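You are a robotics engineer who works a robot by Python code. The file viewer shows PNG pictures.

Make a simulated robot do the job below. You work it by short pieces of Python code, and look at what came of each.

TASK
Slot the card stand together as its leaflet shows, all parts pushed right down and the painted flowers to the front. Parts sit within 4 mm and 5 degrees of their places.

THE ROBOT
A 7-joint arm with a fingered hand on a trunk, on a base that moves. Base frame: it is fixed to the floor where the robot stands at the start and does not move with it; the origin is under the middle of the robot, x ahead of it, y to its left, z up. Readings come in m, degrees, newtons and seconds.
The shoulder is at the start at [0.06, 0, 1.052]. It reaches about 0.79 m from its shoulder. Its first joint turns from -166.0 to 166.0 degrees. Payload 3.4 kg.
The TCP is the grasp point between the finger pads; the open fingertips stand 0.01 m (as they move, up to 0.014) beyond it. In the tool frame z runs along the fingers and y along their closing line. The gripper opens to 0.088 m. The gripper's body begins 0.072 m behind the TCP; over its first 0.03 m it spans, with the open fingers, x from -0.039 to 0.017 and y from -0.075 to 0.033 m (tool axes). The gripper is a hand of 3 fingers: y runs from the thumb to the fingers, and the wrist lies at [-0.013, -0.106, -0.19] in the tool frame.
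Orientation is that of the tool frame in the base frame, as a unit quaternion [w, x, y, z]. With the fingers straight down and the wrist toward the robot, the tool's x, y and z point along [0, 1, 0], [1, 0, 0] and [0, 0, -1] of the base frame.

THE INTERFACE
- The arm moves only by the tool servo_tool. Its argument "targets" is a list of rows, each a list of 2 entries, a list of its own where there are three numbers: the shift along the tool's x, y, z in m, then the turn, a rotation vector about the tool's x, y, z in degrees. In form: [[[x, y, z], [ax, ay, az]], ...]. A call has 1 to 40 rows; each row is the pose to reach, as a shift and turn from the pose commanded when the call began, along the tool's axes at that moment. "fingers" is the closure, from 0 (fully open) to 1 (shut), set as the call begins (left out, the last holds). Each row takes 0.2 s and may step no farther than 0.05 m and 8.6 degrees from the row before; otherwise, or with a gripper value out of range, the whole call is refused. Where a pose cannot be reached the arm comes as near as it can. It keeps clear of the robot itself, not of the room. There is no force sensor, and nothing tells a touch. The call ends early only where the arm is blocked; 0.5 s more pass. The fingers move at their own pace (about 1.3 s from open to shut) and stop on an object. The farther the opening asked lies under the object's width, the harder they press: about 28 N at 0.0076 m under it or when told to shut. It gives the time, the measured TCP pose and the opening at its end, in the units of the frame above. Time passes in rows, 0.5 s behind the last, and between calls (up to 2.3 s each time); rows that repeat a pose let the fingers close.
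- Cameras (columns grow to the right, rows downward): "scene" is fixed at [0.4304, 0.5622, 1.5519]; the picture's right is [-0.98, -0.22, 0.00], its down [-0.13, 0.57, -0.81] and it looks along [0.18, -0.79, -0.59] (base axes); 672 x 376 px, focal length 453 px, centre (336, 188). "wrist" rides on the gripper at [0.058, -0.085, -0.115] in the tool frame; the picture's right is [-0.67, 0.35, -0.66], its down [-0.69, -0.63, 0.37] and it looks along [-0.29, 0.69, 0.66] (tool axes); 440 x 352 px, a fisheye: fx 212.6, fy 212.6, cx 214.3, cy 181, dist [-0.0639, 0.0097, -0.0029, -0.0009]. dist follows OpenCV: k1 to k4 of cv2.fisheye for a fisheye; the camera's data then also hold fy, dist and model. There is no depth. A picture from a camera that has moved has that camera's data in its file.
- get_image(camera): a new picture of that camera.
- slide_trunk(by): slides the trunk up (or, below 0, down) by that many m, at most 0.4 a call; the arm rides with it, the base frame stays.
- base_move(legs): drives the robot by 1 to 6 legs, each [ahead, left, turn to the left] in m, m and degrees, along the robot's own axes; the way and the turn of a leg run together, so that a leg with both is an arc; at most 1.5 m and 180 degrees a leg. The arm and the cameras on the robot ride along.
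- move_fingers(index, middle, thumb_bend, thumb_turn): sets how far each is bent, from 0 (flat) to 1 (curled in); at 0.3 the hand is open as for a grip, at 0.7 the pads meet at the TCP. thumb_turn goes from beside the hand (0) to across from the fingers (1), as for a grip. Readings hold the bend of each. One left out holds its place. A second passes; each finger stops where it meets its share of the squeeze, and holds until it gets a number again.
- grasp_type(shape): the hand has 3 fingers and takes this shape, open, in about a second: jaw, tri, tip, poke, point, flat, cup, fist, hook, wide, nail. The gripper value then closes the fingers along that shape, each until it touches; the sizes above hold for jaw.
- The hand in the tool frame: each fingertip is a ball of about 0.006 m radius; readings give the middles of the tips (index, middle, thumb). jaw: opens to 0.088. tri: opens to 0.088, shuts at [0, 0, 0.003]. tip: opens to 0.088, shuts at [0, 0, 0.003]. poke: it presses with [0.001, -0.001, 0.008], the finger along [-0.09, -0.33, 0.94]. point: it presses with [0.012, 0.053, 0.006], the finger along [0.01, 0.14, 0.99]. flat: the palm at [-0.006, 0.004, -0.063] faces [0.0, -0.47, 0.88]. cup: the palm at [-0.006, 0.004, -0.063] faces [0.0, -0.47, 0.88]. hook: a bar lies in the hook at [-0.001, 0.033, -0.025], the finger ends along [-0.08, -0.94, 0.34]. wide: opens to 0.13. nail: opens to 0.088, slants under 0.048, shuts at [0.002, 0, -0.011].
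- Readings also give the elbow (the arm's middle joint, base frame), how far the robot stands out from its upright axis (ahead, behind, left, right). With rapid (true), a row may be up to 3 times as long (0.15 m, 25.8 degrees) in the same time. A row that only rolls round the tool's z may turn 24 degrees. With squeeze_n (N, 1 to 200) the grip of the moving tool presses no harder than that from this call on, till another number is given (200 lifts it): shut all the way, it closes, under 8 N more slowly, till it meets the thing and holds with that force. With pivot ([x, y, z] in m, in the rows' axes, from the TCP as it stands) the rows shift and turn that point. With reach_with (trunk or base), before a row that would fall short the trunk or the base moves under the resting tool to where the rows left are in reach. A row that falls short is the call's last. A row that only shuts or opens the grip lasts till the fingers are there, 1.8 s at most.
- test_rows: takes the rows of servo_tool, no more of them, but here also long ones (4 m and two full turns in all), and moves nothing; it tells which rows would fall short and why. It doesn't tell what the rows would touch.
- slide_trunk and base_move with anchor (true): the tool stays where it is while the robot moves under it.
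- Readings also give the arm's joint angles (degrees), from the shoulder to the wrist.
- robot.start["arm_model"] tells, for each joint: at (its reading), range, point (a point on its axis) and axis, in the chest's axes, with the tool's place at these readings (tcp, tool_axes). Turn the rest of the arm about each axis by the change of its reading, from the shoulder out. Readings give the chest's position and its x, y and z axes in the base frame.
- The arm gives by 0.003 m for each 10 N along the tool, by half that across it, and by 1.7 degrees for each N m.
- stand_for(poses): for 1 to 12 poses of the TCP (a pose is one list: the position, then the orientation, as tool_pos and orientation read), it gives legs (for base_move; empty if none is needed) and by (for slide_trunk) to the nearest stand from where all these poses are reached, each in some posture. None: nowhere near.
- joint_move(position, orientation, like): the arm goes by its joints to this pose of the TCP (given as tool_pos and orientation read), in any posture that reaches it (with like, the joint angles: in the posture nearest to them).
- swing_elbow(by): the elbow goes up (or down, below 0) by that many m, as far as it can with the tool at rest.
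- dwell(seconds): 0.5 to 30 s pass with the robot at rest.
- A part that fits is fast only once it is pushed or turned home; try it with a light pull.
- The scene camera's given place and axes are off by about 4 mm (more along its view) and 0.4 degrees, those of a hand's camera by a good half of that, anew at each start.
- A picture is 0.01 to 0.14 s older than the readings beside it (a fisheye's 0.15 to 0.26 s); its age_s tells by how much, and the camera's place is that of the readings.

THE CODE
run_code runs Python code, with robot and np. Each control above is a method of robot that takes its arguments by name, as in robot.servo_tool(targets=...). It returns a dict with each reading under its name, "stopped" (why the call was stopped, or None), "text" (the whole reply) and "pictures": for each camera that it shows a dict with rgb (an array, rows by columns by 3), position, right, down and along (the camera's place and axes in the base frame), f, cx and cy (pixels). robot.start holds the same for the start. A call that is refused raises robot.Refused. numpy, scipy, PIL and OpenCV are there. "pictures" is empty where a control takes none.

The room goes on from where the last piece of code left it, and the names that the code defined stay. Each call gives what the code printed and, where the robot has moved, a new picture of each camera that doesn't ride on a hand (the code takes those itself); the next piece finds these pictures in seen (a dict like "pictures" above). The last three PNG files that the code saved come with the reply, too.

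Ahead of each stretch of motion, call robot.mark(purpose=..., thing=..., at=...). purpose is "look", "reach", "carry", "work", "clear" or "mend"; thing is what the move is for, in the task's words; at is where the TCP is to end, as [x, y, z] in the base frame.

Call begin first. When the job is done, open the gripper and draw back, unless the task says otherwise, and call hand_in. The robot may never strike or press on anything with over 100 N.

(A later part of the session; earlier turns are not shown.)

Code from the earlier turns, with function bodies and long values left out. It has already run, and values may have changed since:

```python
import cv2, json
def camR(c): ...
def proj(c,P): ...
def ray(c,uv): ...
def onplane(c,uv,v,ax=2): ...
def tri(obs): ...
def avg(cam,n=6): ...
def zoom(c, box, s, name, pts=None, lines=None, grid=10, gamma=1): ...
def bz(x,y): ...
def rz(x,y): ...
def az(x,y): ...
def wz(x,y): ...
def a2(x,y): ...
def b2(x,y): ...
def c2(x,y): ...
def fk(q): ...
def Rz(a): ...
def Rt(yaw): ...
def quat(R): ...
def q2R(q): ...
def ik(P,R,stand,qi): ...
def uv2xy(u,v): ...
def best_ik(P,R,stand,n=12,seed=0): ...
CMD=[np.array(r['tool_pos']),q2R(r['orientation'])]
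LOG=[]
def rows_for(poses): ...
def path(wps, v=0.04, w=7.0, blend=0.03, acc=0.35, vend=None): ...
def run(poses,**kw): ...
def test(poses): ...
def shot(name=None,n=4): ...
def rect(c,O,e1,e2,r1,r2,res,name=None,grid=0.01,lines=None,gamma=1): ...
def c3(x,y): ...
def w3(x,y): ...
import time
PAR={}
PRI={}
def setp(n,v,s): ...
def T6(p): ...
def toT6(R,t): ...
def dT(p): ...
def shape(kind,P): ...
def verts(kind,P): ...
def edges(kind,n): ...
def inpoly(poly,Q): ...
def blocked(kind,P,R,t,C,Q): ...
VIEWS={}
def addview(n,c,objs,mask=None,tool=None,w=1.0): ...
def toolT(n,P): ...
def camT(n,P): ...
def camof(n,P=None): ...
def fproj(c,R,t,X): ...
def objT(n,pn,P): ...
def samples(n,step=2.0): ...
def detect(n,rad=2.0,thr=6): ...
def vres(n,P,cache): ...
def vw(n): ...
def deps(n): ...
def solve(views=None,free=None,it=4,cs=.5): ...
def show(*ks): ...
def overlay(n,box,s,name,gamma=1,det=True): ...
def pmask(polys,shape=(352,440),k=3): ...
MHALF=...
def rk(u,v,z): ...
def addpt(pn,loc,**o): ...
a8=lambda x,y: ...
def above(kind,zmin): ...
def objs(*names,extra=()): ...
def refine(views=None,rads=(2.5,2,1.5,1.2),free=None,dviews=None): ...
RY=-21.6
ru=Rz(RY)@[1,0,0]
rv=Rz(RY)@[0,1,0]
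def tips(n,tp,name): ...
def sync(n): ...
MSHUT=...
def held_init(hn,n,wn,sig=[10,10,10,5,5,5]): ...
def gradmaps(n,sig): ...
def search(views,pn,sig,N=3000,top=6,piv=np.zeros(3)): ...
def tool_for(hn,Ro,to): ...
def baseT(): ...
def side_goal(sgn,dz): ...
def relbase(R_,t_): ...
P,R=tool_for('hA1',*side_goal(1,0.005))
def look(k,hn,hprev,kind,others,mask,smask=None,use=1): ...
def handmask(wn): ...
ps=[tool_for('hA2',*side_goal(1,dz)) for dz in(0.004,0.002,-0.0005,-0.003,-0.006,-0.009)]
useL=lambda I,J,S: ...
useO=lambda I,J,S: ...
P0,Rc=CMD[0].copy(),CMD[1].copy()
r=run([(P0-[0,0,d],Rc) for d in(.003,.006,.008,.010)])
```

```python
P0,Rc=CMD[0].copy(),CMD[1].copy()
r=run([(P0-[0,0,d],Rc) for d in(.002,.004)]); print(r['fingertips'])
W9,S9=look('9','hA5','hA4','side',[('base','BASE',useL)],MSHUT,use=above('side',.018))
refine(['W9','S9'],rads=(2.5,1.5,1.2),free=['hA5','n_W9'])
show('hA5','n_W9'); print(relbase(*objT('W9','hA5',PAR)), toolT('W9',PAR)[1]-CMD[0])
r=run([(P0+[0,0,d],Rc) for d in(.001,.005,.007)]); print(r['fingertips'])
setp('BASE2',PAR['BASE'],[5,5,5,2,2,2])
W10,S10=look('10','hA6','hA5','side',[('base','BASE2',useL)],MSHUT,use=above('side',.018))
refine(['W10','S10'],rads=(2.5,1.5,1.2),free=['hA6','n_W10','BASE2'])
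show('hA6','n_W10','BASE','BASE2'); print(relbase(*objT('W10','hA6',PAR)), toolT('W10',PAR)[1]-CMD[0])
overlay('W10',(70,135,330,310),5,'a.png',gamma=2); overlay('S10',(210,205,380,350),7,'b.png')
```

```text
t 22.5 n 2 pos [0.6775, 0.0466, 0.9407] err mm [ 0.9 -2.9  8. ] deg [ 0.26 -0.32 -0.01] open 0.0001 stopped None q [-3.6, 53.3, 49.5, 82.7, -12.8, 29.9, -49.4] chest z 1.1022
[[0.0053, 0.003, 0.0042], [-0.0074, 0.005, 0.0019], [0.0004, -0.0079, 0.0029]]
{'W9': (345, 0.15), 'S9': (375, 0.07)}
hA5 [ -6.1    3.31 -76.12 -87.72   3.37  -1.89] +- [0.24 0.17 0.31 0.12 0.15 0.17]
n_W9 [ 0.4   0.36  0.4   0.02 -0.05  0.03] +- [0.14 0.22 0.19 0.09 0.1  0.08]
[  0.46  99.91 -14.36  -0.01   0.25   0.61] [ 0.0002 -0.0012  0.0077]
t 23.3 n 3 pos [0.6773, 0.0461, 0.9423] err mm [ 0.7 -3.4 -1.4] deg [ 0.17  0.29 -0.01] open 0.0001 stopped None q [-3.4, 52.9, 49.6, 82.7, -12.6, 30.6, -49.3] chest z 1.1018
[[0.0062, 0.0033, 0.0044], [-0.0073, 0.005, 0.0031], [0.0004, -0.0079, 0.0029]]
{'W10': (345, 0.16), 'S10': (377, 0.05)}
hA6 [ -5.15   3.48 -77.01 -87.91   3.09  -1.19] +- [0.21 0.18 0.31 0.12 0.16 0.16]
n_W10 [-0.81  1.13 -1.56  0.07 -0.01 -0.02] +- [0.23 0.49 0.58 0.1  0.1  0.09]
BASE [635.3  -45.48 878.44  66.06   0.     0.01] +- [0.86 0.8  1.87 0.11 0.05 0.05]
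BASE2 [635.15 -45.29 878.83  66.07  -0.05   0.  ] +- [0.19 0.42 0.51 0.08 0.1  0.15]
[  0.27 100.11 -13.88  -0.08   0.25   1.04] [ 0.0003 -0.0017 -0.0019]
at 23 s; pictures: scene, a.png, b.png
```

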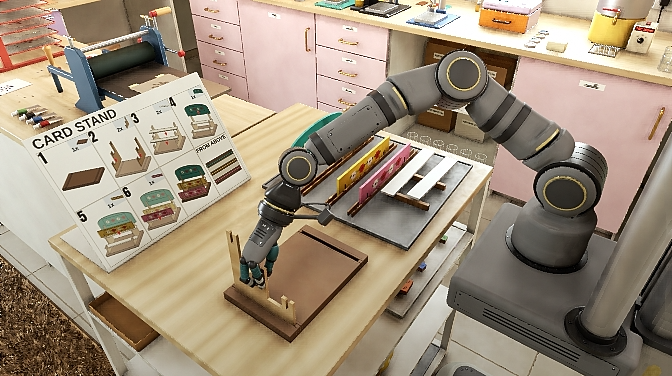

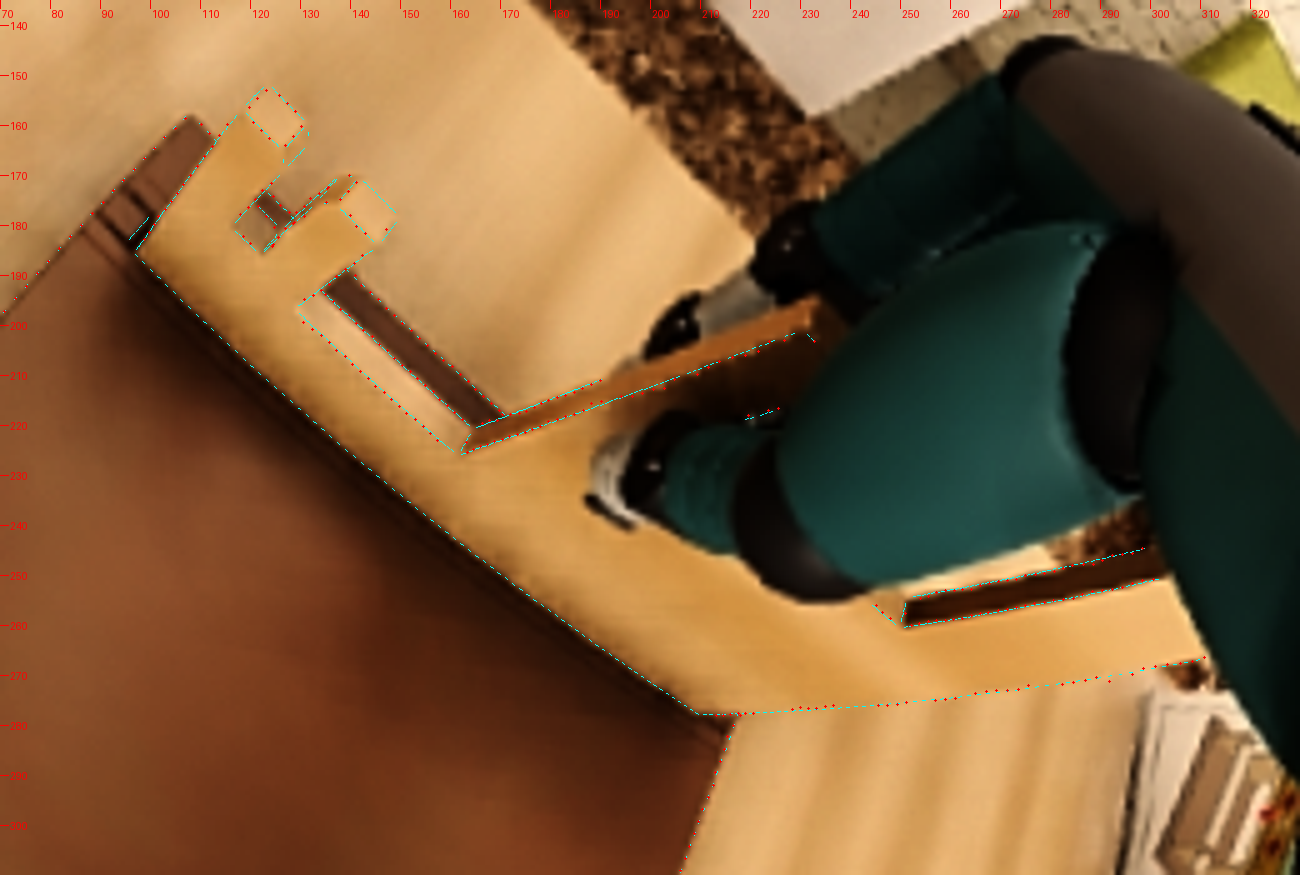

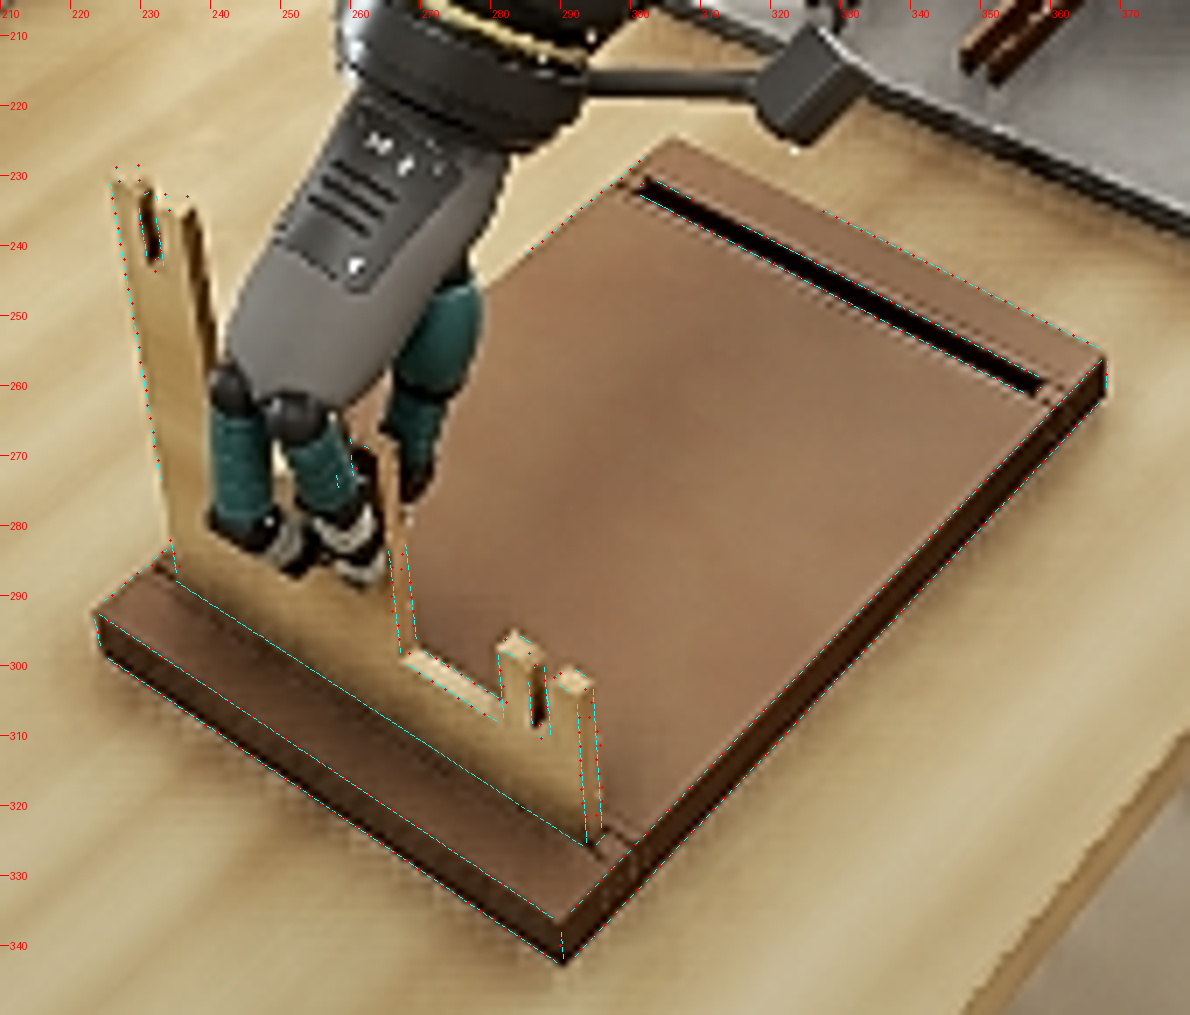

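```python
bc,bu,bv,by=baseT()
P0,Rc=CMD[0].copy(),CMD[1].copy()
r=run([(P0+0.0012*bv-[0,0,d],Rc) for d in(.003,.005)])
Bp=PAR['B'][:3]/1000
gB=np.r_[Bp[:2],0.942]+0.003*rv+0.0035*ru
P0=CMD[0].copy()
up=P0+[0,0,0.125]
ps=[(P0,Rc)]+path([(up,Rt(by+90)),(gB-0.07*ru+0.06*rv+[0,0,0.135],Rt(RY+8)),(gB-0.005*ru+[0,0,0.105],Rt(RY)),(gB+[0,0,0.06],Rt(RY))],v=0.047,w=8,blend=0.035)
test(ps)
robot.mark(purpose='clear',thing='first side panel',at=[float(x) for x in up])
k=5
r=run(ps[:1],fingers=0.5)
robot.mark(purpose='reach',thing='second side panel',at=[float(x) for x in gB])
r=run(ps[1:])
W11=shot('w.png'); S11=avg('scene',4)
rest=['B','G','Y','P','S1','S2']
addview('W11',W11,objs(*rest),MHALF); PRI['n_W11'][1][:]=[.9,.9,.9,.12,.12,.12]
setp('A2',toT6(*objT('W9','hA5',PAR)),[5,5,5,3,3,3])
addview('S11',S11,[('base','BASE2',useL),('side','A2',above('side',.018))])
refine(['W11','S11'],rads=(2.5,1.5,1.2),free=['n_W11','A2','BASE2'])
show('n_W11','BASE','BASE2'); print(relbase(*T6(PAR['A2'])))
overlay('W11',(40,120,330,330),4,'a.png'); overlay('S11',(210,205,380,350),7,'b.png')
```

```text
t 24.0 n 2 pos [0.6786, 0.0478, 0.9414] err mm [ 1.5 -2.8  2.7] deg [0.22 0.04 0.12] open 0.0001 stopped None q [-3.7, 53.2, 49.5, 82.5, -12.7, 30.4, -49.3] chest z 1.1019
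every row is in reach
fingertips at the last pose, as now bent (base frame): [[0.617, -0.552, 0.997], [0.614, -0.565, 0.998], [0.605, -0.553, 0.998]]
t 25.6 n 1 pos [0.6767, 0.0474, 0.9389] err mm [-0.4 -3.2  0.2] deg [0.02 0.2  0.12] open 0.0437 stopped None q [-3.8, 53.5, 49.3, 82.5, -12.8, 30.2, -49.3] chest z 1.1017
t 31.0 n 19 pos [0.6129, -0.5566, 1.0007] err mm [-0.9 -2.1 -1.3] deg [ 0.03  0.16 -0.  ] open 0.0441 stopped None q [40.0, 45.2, 27.6, 68.6, -5.3, 35.8, -24.3] chest z 1.1019
{'W11': (544, 0.16), 'S11': (483, 0.06)}
n_W11 [ 0.04  0.9  -0.41 -0.08 -0.06  0.08] +- [0.08 0.06 0.11 0.05 0.05 0.04]
BASE [635.3  -45.48 878.44  66.06   0.     0.01] +- [0.86 0.8  1.87 0.11 0.05 0.05]
BASE2 [635.18 -45.36 878.69  66.07  -0.05   0.04] +- [0.32 0.91 1.1  0.09 0.16 0.15]
[ -0.35 100.1  -14.13  -0.17   0.42   0.07]
at 31 s; pictures: scene, w.png, a.png, b.png
```

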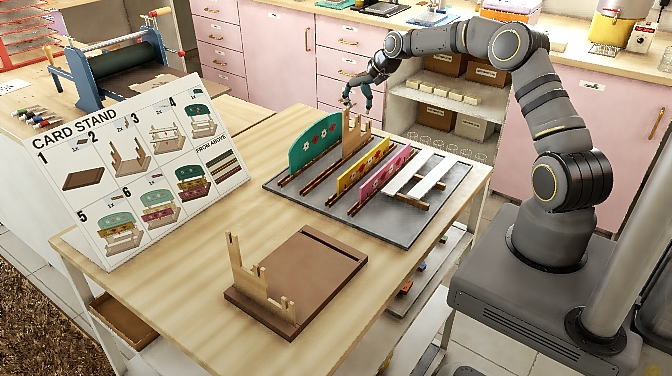

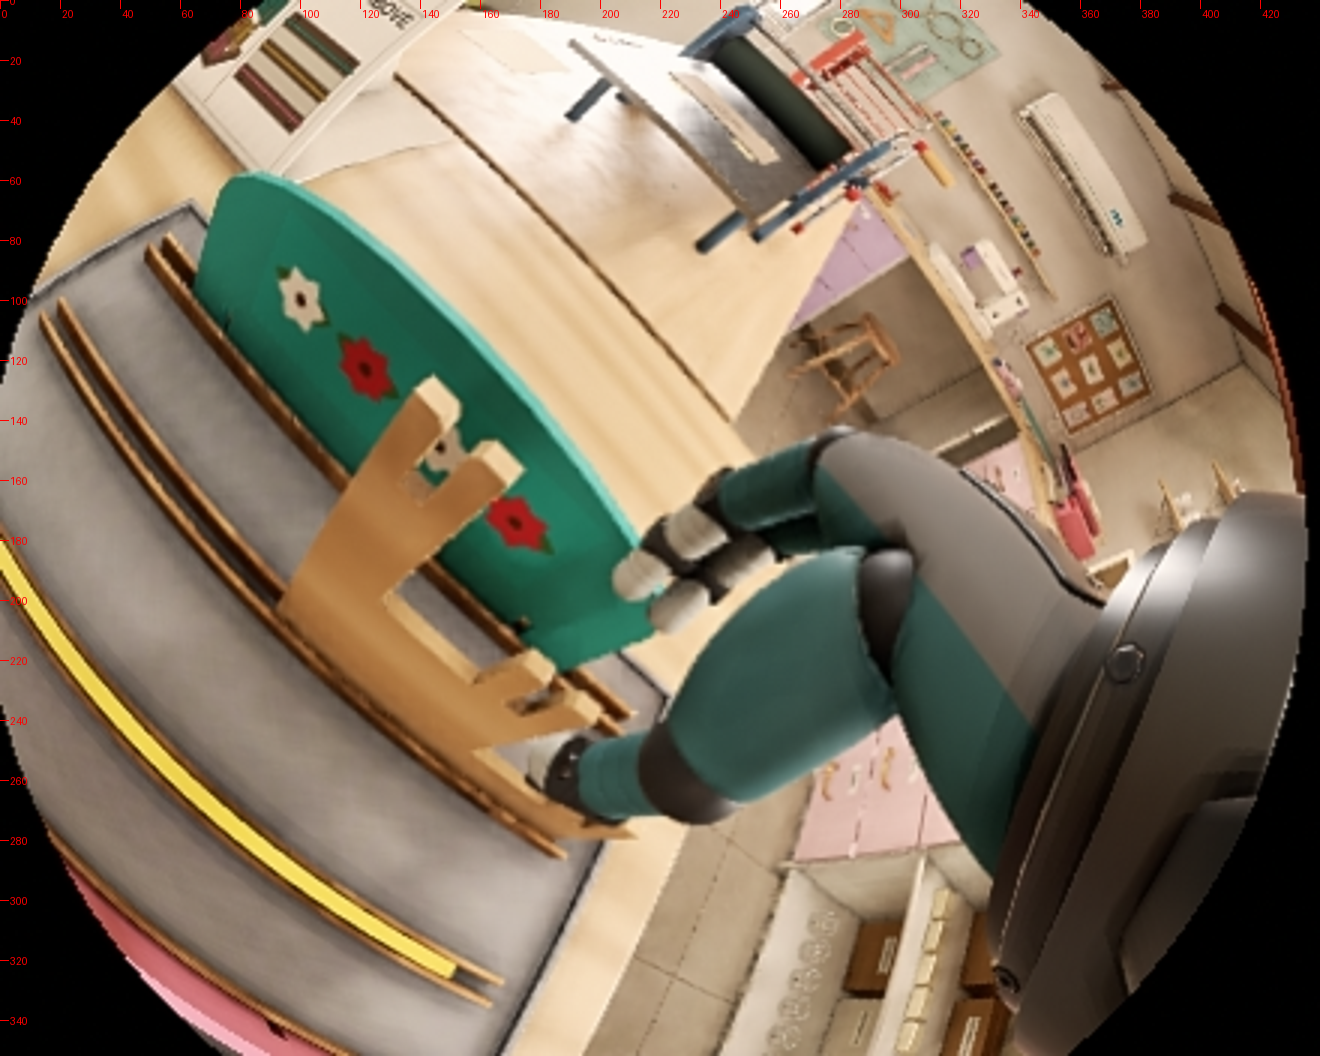

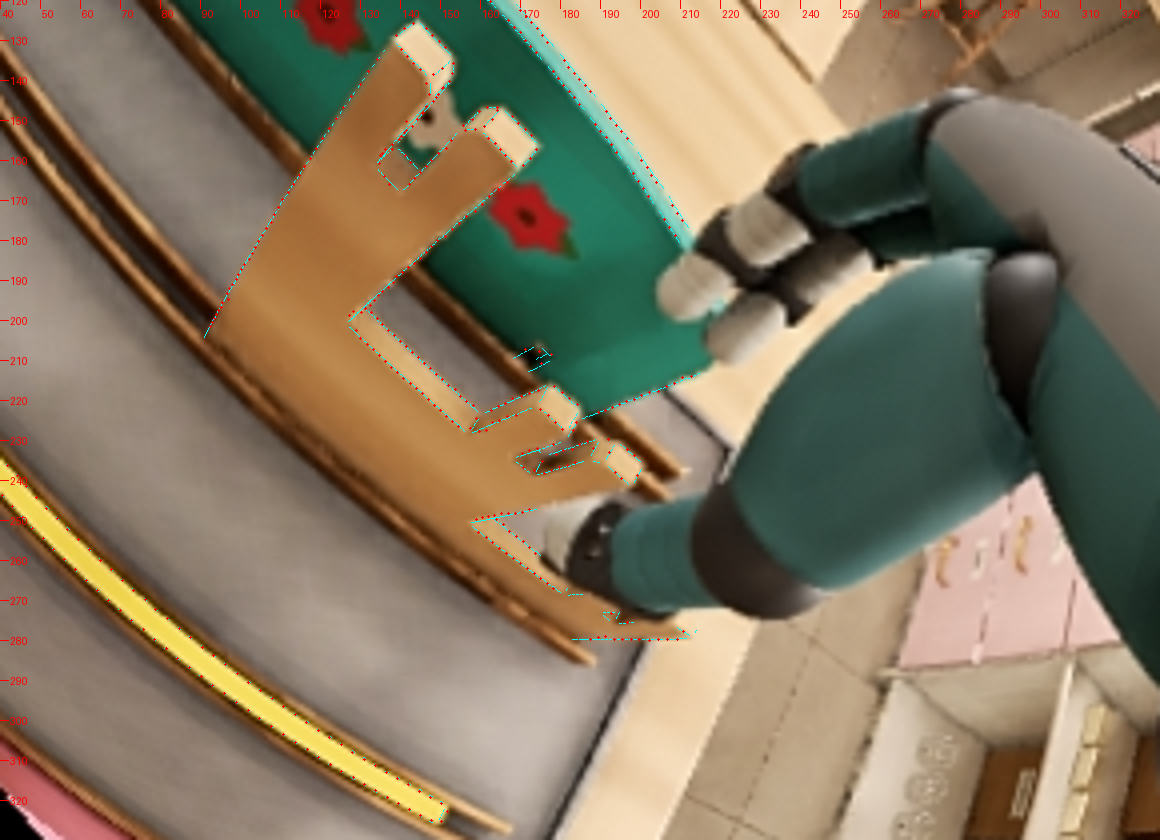

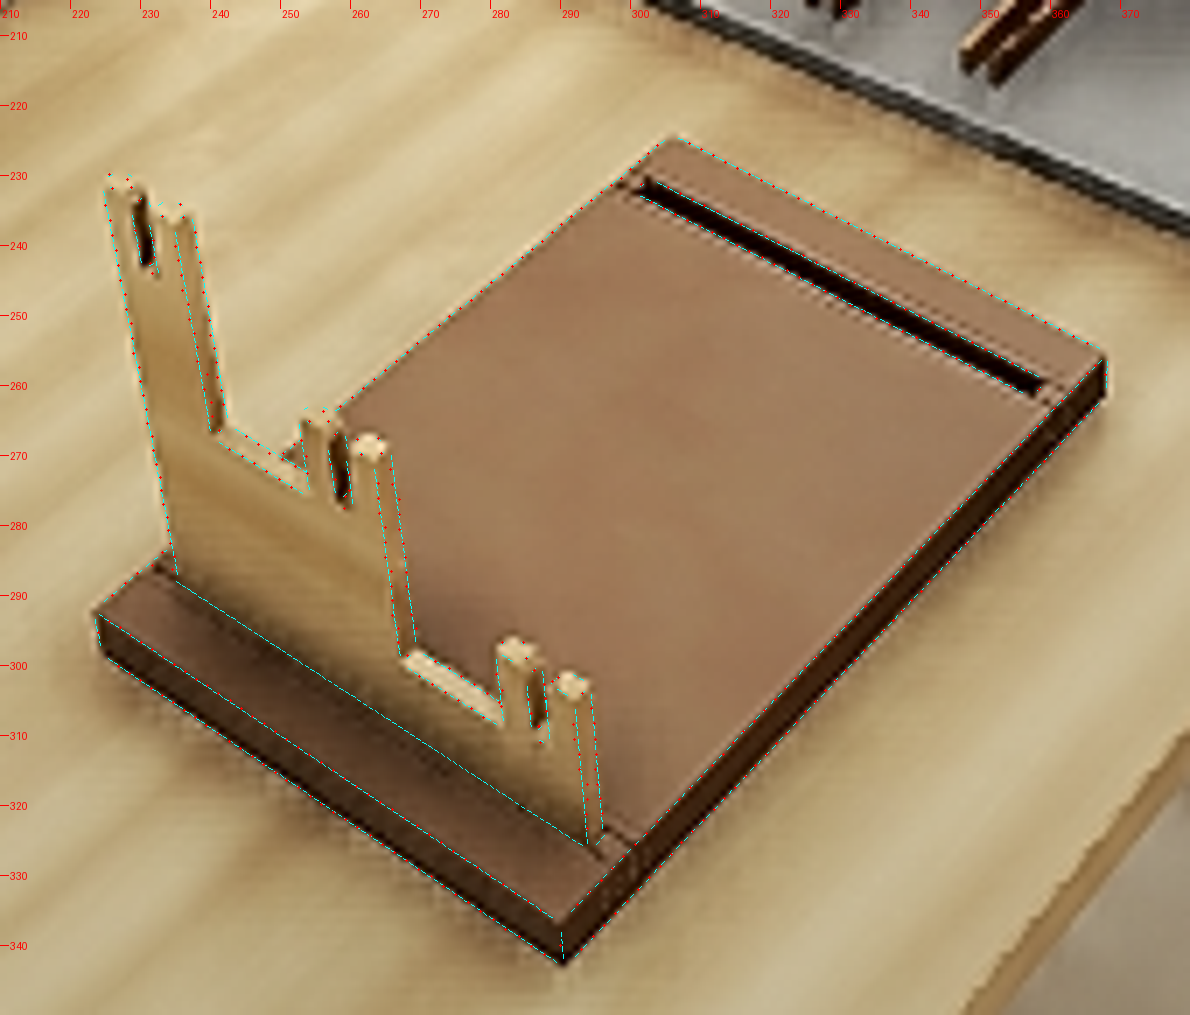

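```python
sync('W11')
bc,bu,bv,by=baseT()
overR=bc-0.1*bv+[0,0,0.115]
wpsB=[(gB+[0,0,0.075],Rt(RY)),(gB-0.06*ru+0.05*rv+[0,0,0.10],Rt(RY-10)),(overR-0.05*bv+[0,0,0.03],Rt(by-84)),(overR,Rt(by-90))]
test(path([(gB,Rt(RY))]+wpsB+[(overR-[0,0,.06],Rt(by-90))],v=0.045,w=7.5,blend=0.0001))
r=run(path([(gB,Rt(RY))],v=0.025))
r=run([(CMD[0].copy(),CMD[1])],fingers=1.0); print(r['fingertips'],r['bend'])
W12=shot()
rest=['G','Y','P','S1','S2']
addview('W12',W12,objs(*rest,extra=[('side','hB0',above('side',.016))]),MSHUT); PRI['n_W12'][1][:]=[.9,.9,.9,.12,.12,.12]
held_init('hB0','W12','B')
search(['W12'],'hB0',[2,2,2,1.5,1.5,2],piv=np.array([0,0,75]))
refine(['W12'],rads=(2,1.5,1.2),free=['hB0','n_W12'])
show('hB0','n_W12'); print(toT6(*objT('W12','hB0',PAR)),PAR['B'])
overlay('W12',(60,40,330,310),4,'b.png')
```

```text
sync [-1.4 -2.2 -0.8] [-0.1   0.14 -0.07]
every row is in reach
fingertips at the last pose, as now bent (base frame): [[0.589, -0.164, 0.931], [0.576, -0.158, 0.931], [0.607, -0.11, 0.932]]
t 32.6 n 5 pos [0.6121, -0.5534, 0.9411] err mm [-1.7  1.1 -0.9] deg [ 0.19 -0.28 -0.16] open 0.0441 stopped None q [40.1, 50.0, 27.1, 72.7, -5.6, 27.3, -25.9] chest z 1.1019
t 35.1 n 1 pos [0.6122, -0.5536, 0.941] err mm [-1.6  0.9 -1. ] deg [ 0.19 -0.28 -0.16] open 0.0001 stopped None q [40.1, 50.0, 27.1, 72.6, -5.6, 27.3, -25.8] chest z 1.1019
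[[0.0042, 0.0018, 0.0025], [-0.0114, 0.0021, 0.0006], [-0.0014, -0.0106, 0.0022]] [0.7, 0.72, 0.66, 1.0]
[np.float64(-0.693), np.float64(-0.693), np.float64(-0.692), np.float64(-0.692), np.float64(-0.692), np.float64(-0.507)]
{'W12': (660, 0.17)}
hB0 [ -2.51  -6.04 -74.18  90.57   0.29  -3.17] +- [0.19 0.12 0.11 0.11 0.06 0.15]
n_W12 [ 0.16  2.31 -0.96 -0.    0.03  0.09] +- [0.12 0.31 0.16 0.09 0.11 0.05]
[ 609.2047 -557.2569  866.8504   68.9399    0.1413   -3.3946] [ 609.4349 -555.9533  866.7333   68.4904    0.0068    0.0443]
at 35 s; pictures: scene, b.png
```

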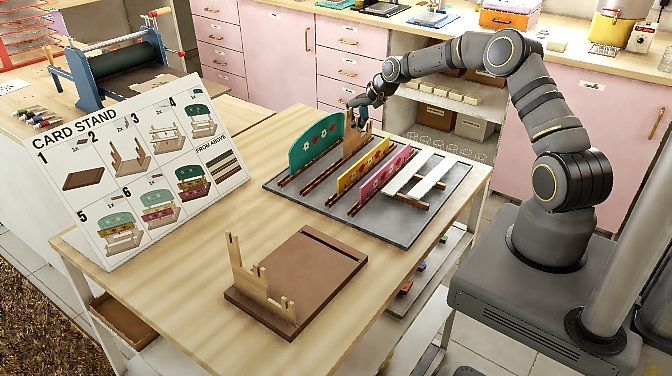

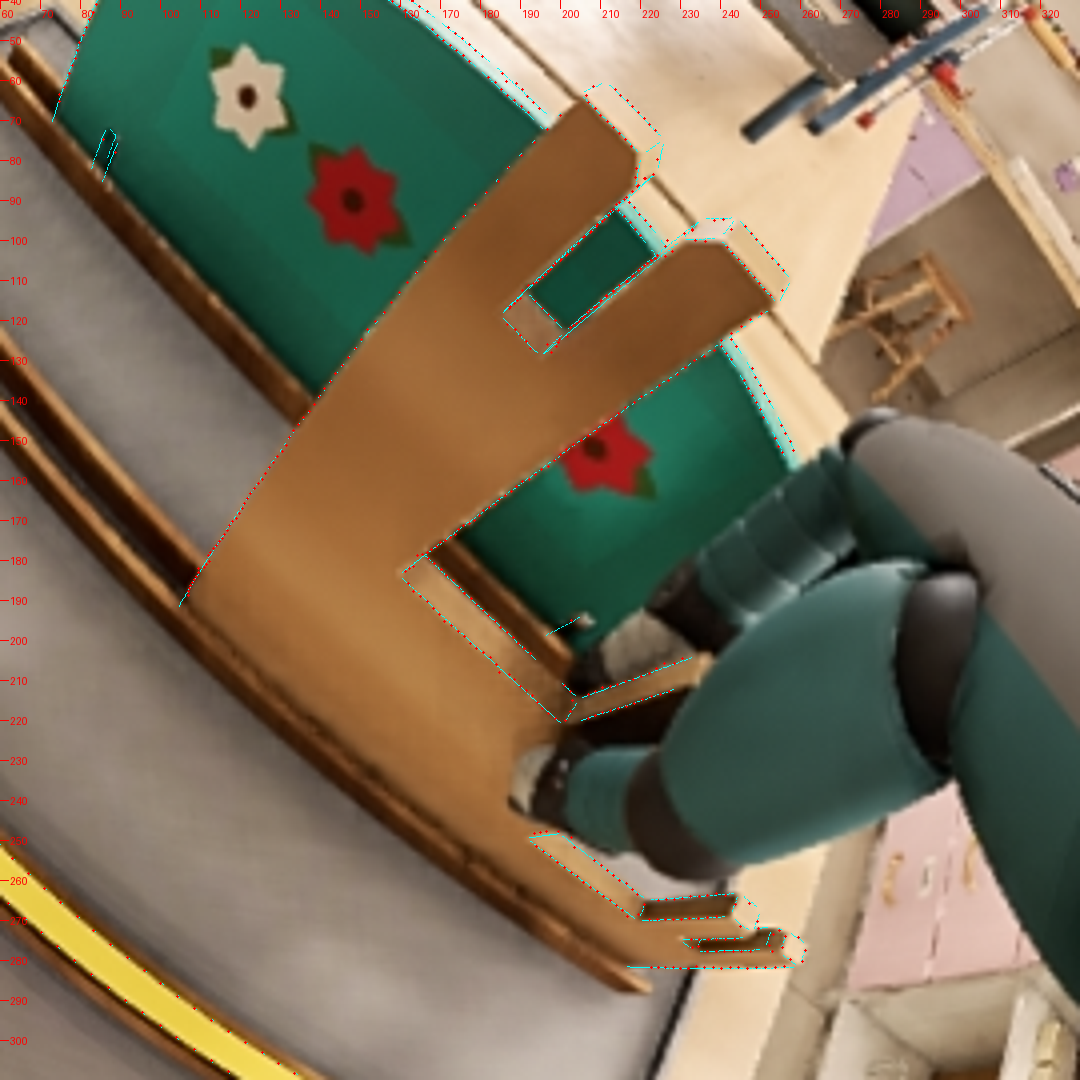

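```python
P0=CMD[0].copy()
ps=[(P0+0.003*ru+[0,0,0.001],CMD[1]),(P0+0.0035*ru+[0,0,0.008],CMD[1])]
sv=[CMD[0].copy(),CMD[1].copy()]; CMD[0]=ps[-1][0]
overR=bc-0.1*bv+[0,0,0.105]
ps+=path([(gB+0.003*ru+[0,0,0.085],Rt(RY)),(gB-0.06*ru+0.05*rv+[0,0,0.10],Rt(RY-10)),(overR-0.04*bv+[0,0,0.04],Rt(by-85)),(overR,Rt(by-90))],v=0.045,w=7.5,blend=0.035); CMD[:]=sv
test(ps)
robot.mark(purpose='carry',thing='second side panel',at=[float(x) for x in overR-[0,0,0.043]])
r=run(ps); print(r['fingertips'])
SA=('side','A2',above('side',.018))
W13,S13=look('13','hB1','hB0','side',[('base','BASE',useL),SA],MSHUT)
search(['W13','S13'],'hB1',[3,3,2,2,2,3],piv=np.array([0,0,75]))
refine(['W13','S13'],rads=(2,1.5,1.2),free=['hB1','n_W13'])
show('hB1','n_W13'); print(relbase(*objT('W13','hB1',PAR)))
overlay('W13',(20,40,330,352),4,'a.png'); overlay('S13',(210,130,400,350),6,'b.png')
```

```text
every row is in reach
fingertips at the last pose, as now bent (base frame): [[0.599, -0.141, 0.981], [0.584, -0.134, 0.983], [0.598, -0.127, 0.982]]
t 40.4 n 19 pos [0.5958, -0.1373, 0.9828] err mm [ 1.1 -0.4 -0.6] deg [0.   0.   0.18] open 0.0001 stopped None q [-29.3, 38.0, 13.7, 80.4, -34.8, 90.5, 140.8] chest z 1.1017
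[[0.0042, 0.0018, 0.0025], [-0.0084, 0.0034, 0.0014], [-0.0005, -0.0098, 0.0029]]
[np.float64(-0.688), np.float64(-0.687), np.float64(-0.687), np.float64(-0.687), np.float64(-0.687), np.float64(-0.687)]
{'W13': (637, 0.2), 'S13': (563, 0.09)}
hB1 [ -8.35  -3.16 -74.31  96.28  -0.87   2.75] +- [0.1  0.1  0.09 0.08 0.04 0.08]
n_W13 [-0.3  -0.99 -0.36 -0.03 -0.02 -0.06] +- [0.21 0.26 0.27 0.11 0.1  0.09]
[ -3.39 -93.43  30.19   6.43  -0.91   2.7 ]
at 40 s; pictures: scene, a.png, b.png
```

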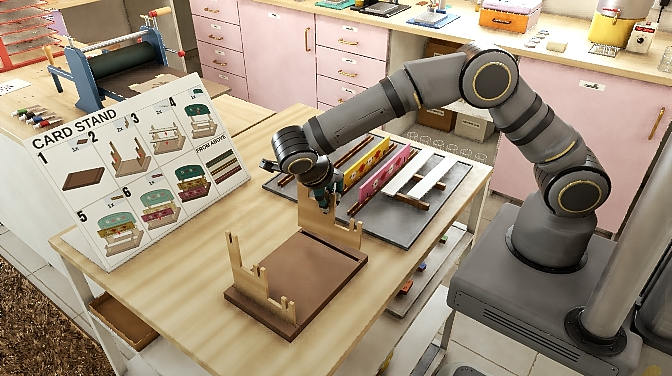

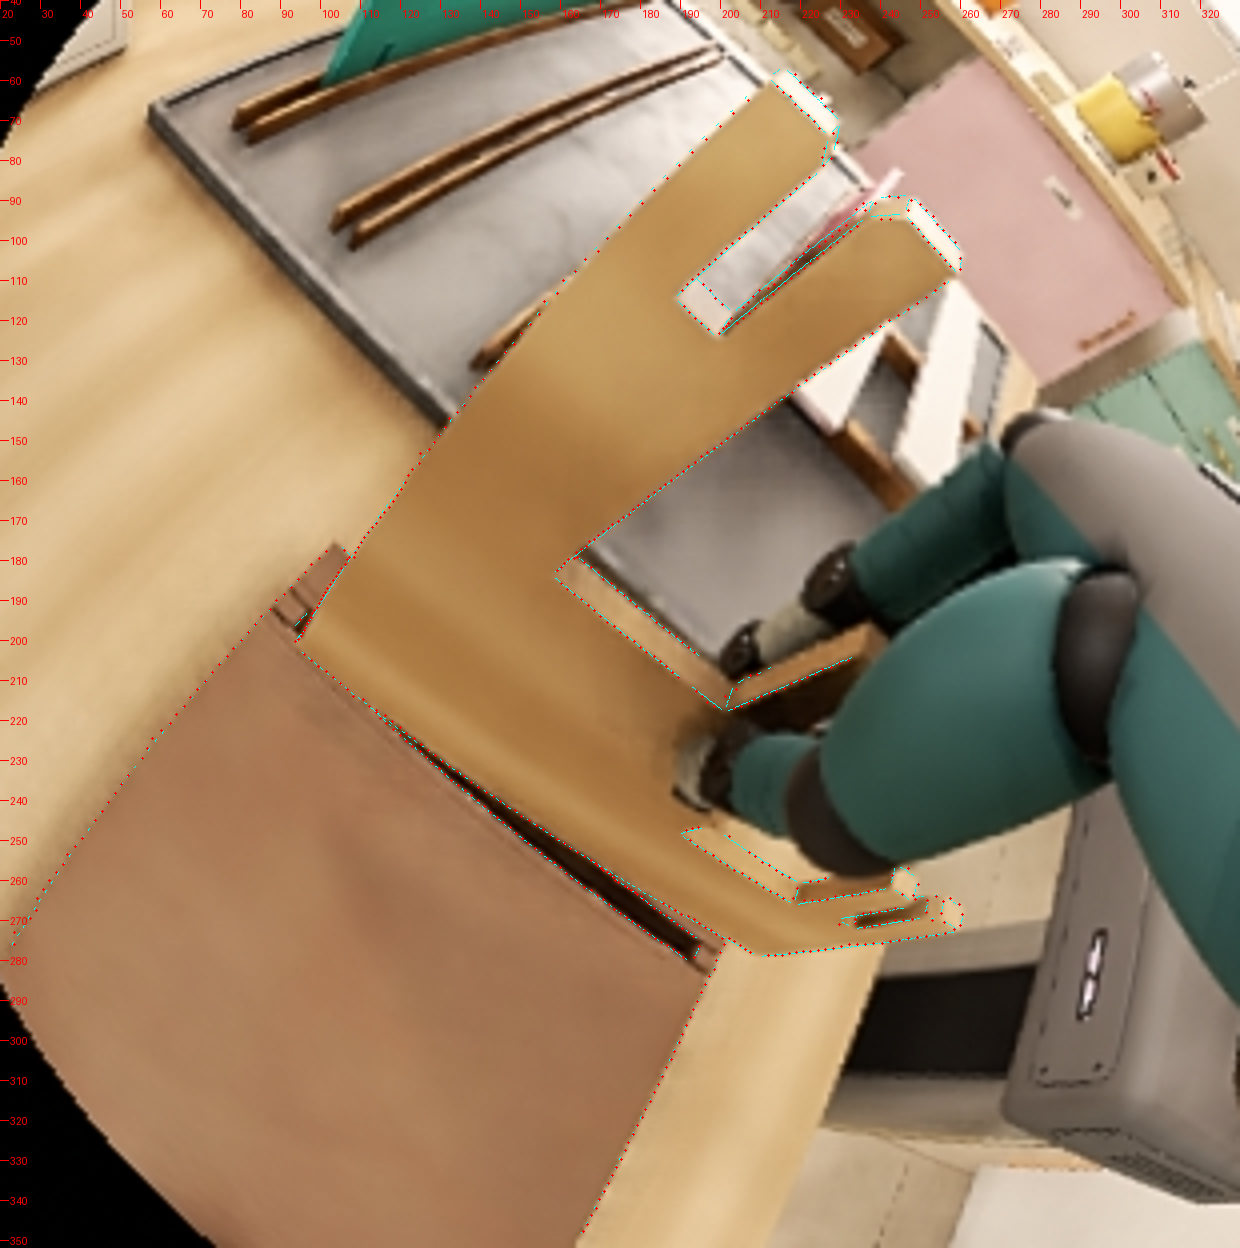

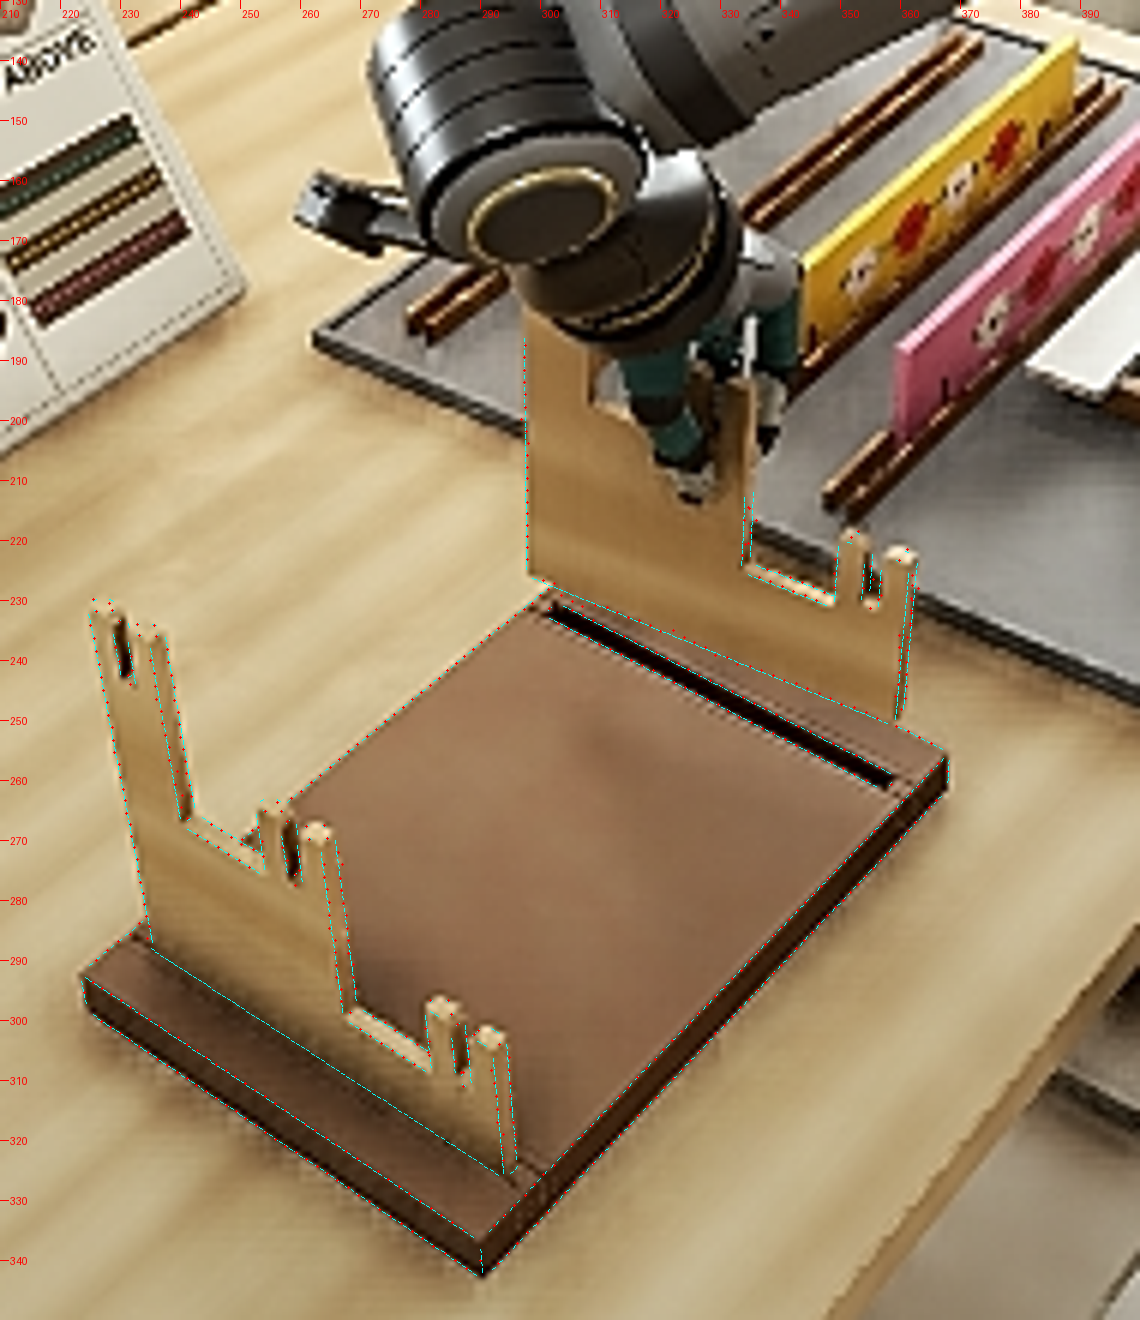

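```python
good=['S0','W0','W1','W2','W3','W4','W5','S5','W6','S6','W11','W12','W13','S13']
t0=time.time(); refine(good,rads=(1.5,1.2)); print(time.time()-t0)
show('mount','scene','BASE','hB1','side','base','bslot','n_W13','G','Y','P','S1','S2','board','green','shelf')
print(relbase(*objT('W13','hB1',PAR)),relbase(*T6(PAR['A2'])))
sync('W13')
P,R=tool_for('hB1',*side_goal(-1,0.005))
r=run(path([(P,R)],v=0.012,w=3)); print(r['fingertips'])
W14,S14=look('14','hB2','hB1','side',[('base','BASE',useL),SA],MSHUT)
refine(['W14','S14'],rads=(2.5,1.5,1.2),free=['hB2','n_W14'])
show('hB2','n_W14'); print(relbase(*objT('W14','hB2',PAR)))
overlay('W14',(20,40,330,352),4,'a.png'); overlay('S14',(270,170,390,290),9,'b.png')
```

```text
{'S0': (982, 0.09), 'W0': (626, 0.2), 'W1': (791, 0.22), 'W2': (1230, 0.08), 'W3': (637, 0.13), 'W4': (631, 0.16), 'W5': (522, 0.12), 'S5': (532, 0.06), 'W6': (404, 0.14), 'S6': (435, 0.06), 'W11': (549, 0.12), 'W12': (667, 0.13), 'W13': (640, 0.15), 'S13': (567, 0.08)}
8.09328818321228
mount [-0.45  1.66  0.01  0.09  0.01 -0.27] +- [0.47 0.5  1.6  0.08 0.06 0.08]
scene [-3.81  1.72  1.38 -0.03  0.09 -0.23] +- [1.55 1.28 2.02 0.07 0.08 0.08]
BASE [635.93 -45.36 878.5   66.05  -0.     0.01] +- [0.49 0.48 1.65 0.09 0.04 0.05]
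hB1 [ -7.88  -2.71 -74.47  96.25  -0.89   2.7 ] +- [0.5  0.48 1.64 0.12 0.08 0.12]
side [62.03 26.    6.57 69.88 45.13 29.82 24.84  5.94  1.98] +- [0.11 0.06 0.06 0.27 0.11 0.13 0.11 0.04 0.06]
base [250.38 170.03  18.28] +- [0.42 0.3  0.17]
bslot [100.3    8.27 153.62   0.02] +- [0.18 0.1  0.7  0.33]
n_W13 [ 0.09 -0.53 -0.17 -0.02 -0.02 -0.06] +- [0.72 0.72 0.47 0.11 0.11 0.09]
G [ 708.17 -498.43  866.66   68.41    0.01    0.35] +- [0.78 0.66 2.26 0.13 0.09 0.39]
Y [ 568.73 -443.28  868.43   68.37    0.03   -0.17] +- [0.66 0.58 1.69 0.09 0.09 0.41]
P [ 508.36 -419.76  868.51   68.36    0.03   -0.36] +- [0.78 0.64 1.69 0.1  0.09 0.62]
S1 [ 385.49 -441.81  888.61   68.06   -4.86   -0.31] +- [0.61 0.61 1.73 0.11 0.23 1.39]
S2 [ 449.59 -455.64  889.1    68.38   -0.91   -3.08] +- [0.6  0.6  1.73 0.11 0.24 1.26]
board [258.97  55.    99.83   6.96  24.5    6.12] +- [0.49 0.3  0.39 0.58 1.21 0.05]
green [ 73.87 114.35   0.98] +- [2.04 1.61 0.05]
shelf [250.71  35.1    4.52] +- [0.61 0.13 0.87]
[ -3.29 -93.67  30.16   6.4   -0.93   2.67] [ -0.47 100.29 -14.03  -0.12   0.32   0.01]
sync [-0.6 -1.  -0.3] [-0.04 -0.03  0.15]
t 42.1 n 5 pos [0.5995, -0.1423, 0.9593] err mm [ 3.3 -0.1  1.1] deg [-0.03 -0.14 -0.05] open 0.0001 stopped None q [-30.3, 44.7, 11.8, 74.6, -33.3, 93.9, 145.2] chest z 1.1017
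[[0.0042, 0.0018, 0.0025], [-0.0096, 0.0035, 0.0008], [0.0009, -0.0105, 0.0016]]
{'W14': (362, 0.3), 'S14': (520, 0.07)}
hB2 [ -6.96  -2.38 -75.87  93.75  -0.88   2.92] +- [0.22 0.21 0.17 0.21 0.09 0.18]
n_W14 [-0.56 -0.34 -0.3  -0.03  0.04  0.04] +- [0.2  0.24 0.28 0.11 0.11 0.09]
[   0.6  -101.27    4.6    -2.63   -0.23    0.23]
at 42 s; pictures: scene, a.png, b.png
```

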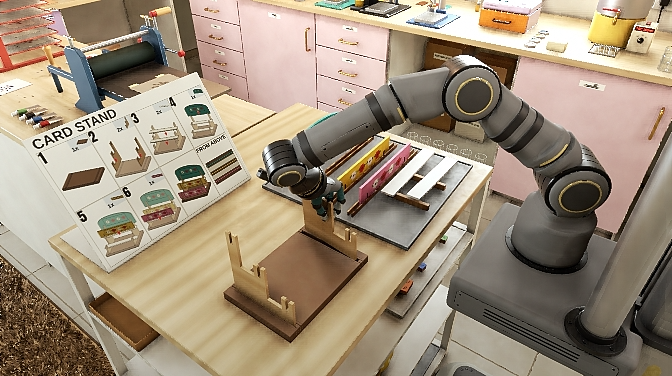

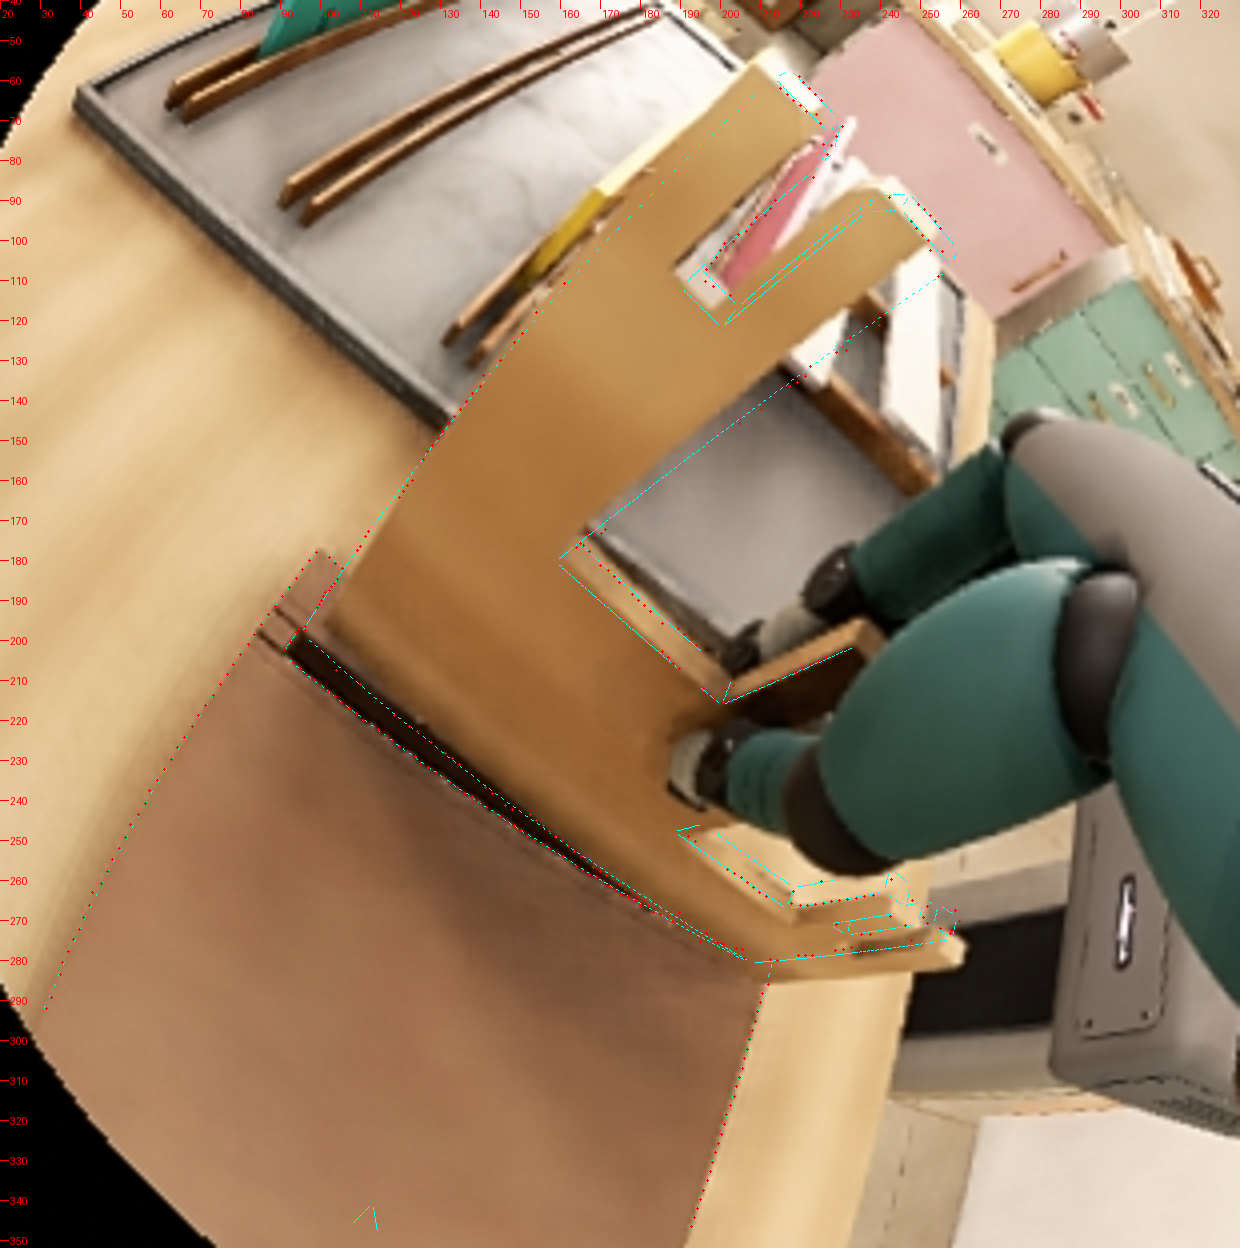

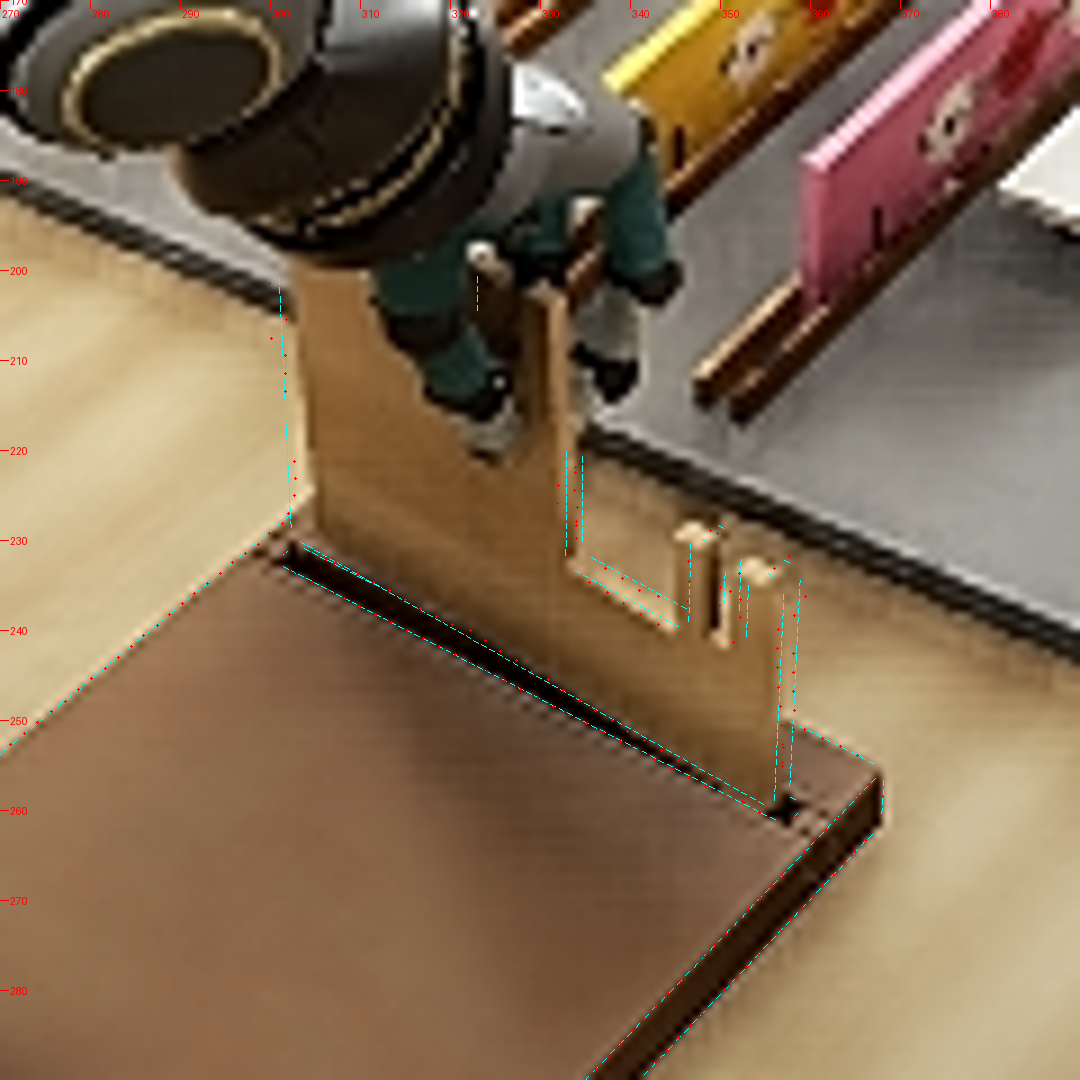

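```python
search(['W14','S14'],'hB2',[3,3,2,4,2,3],piv=np.array([0,0,75]))
refine(['W14','S14'],rads=(2,1.5,1.2),free=['hB2','n_W14'])
show('hB1','hB2','n_W14'); print(relbase(*objT('W14','hB2',PAR)))
overlay('W14',(60,40,330,310),4,'a.png')
Wx=avg('wrist',4); print(np.abs(Wx['rgb'].astype(int)-W14['rgb']).mean(), r['bend'], LOG[-2][2]['bend'])
```

```text
[np.float64(-0.661), np.float64(-0.661), np.float64(-0.661), np.float64(-0.661), np.float64(-0.661), np.float64(-0.661)]
{'W14': (623, 0.17), 'S14': (540, 0.06)}
hB1 [ -7.88  -2.71 -74.47  96.25  -0.89   2.7 ] +- [0.5  0.48 1.64 0.12 0.08 0.12]
hB2 [ -7.01  -4.92 -74.32  89.08   1.26   1.64] +- [0.11 0.1  0.09 0.08 0.04 0.09]
n_W14 [-0.51 -0.32 -0.28 -0.02  0.05  0.05] +- [0.17 0.25 0.28 0.11 0.11 0.09]
[  -1.89 -100.8     6.2    -7.39    1.7    -1.08]
2.487045884986226 [0.7, 0.72, 0.66, 1.0] [0.7, 0.71, 0.66, 1.0]
at 42 s; pictures: a.png
```

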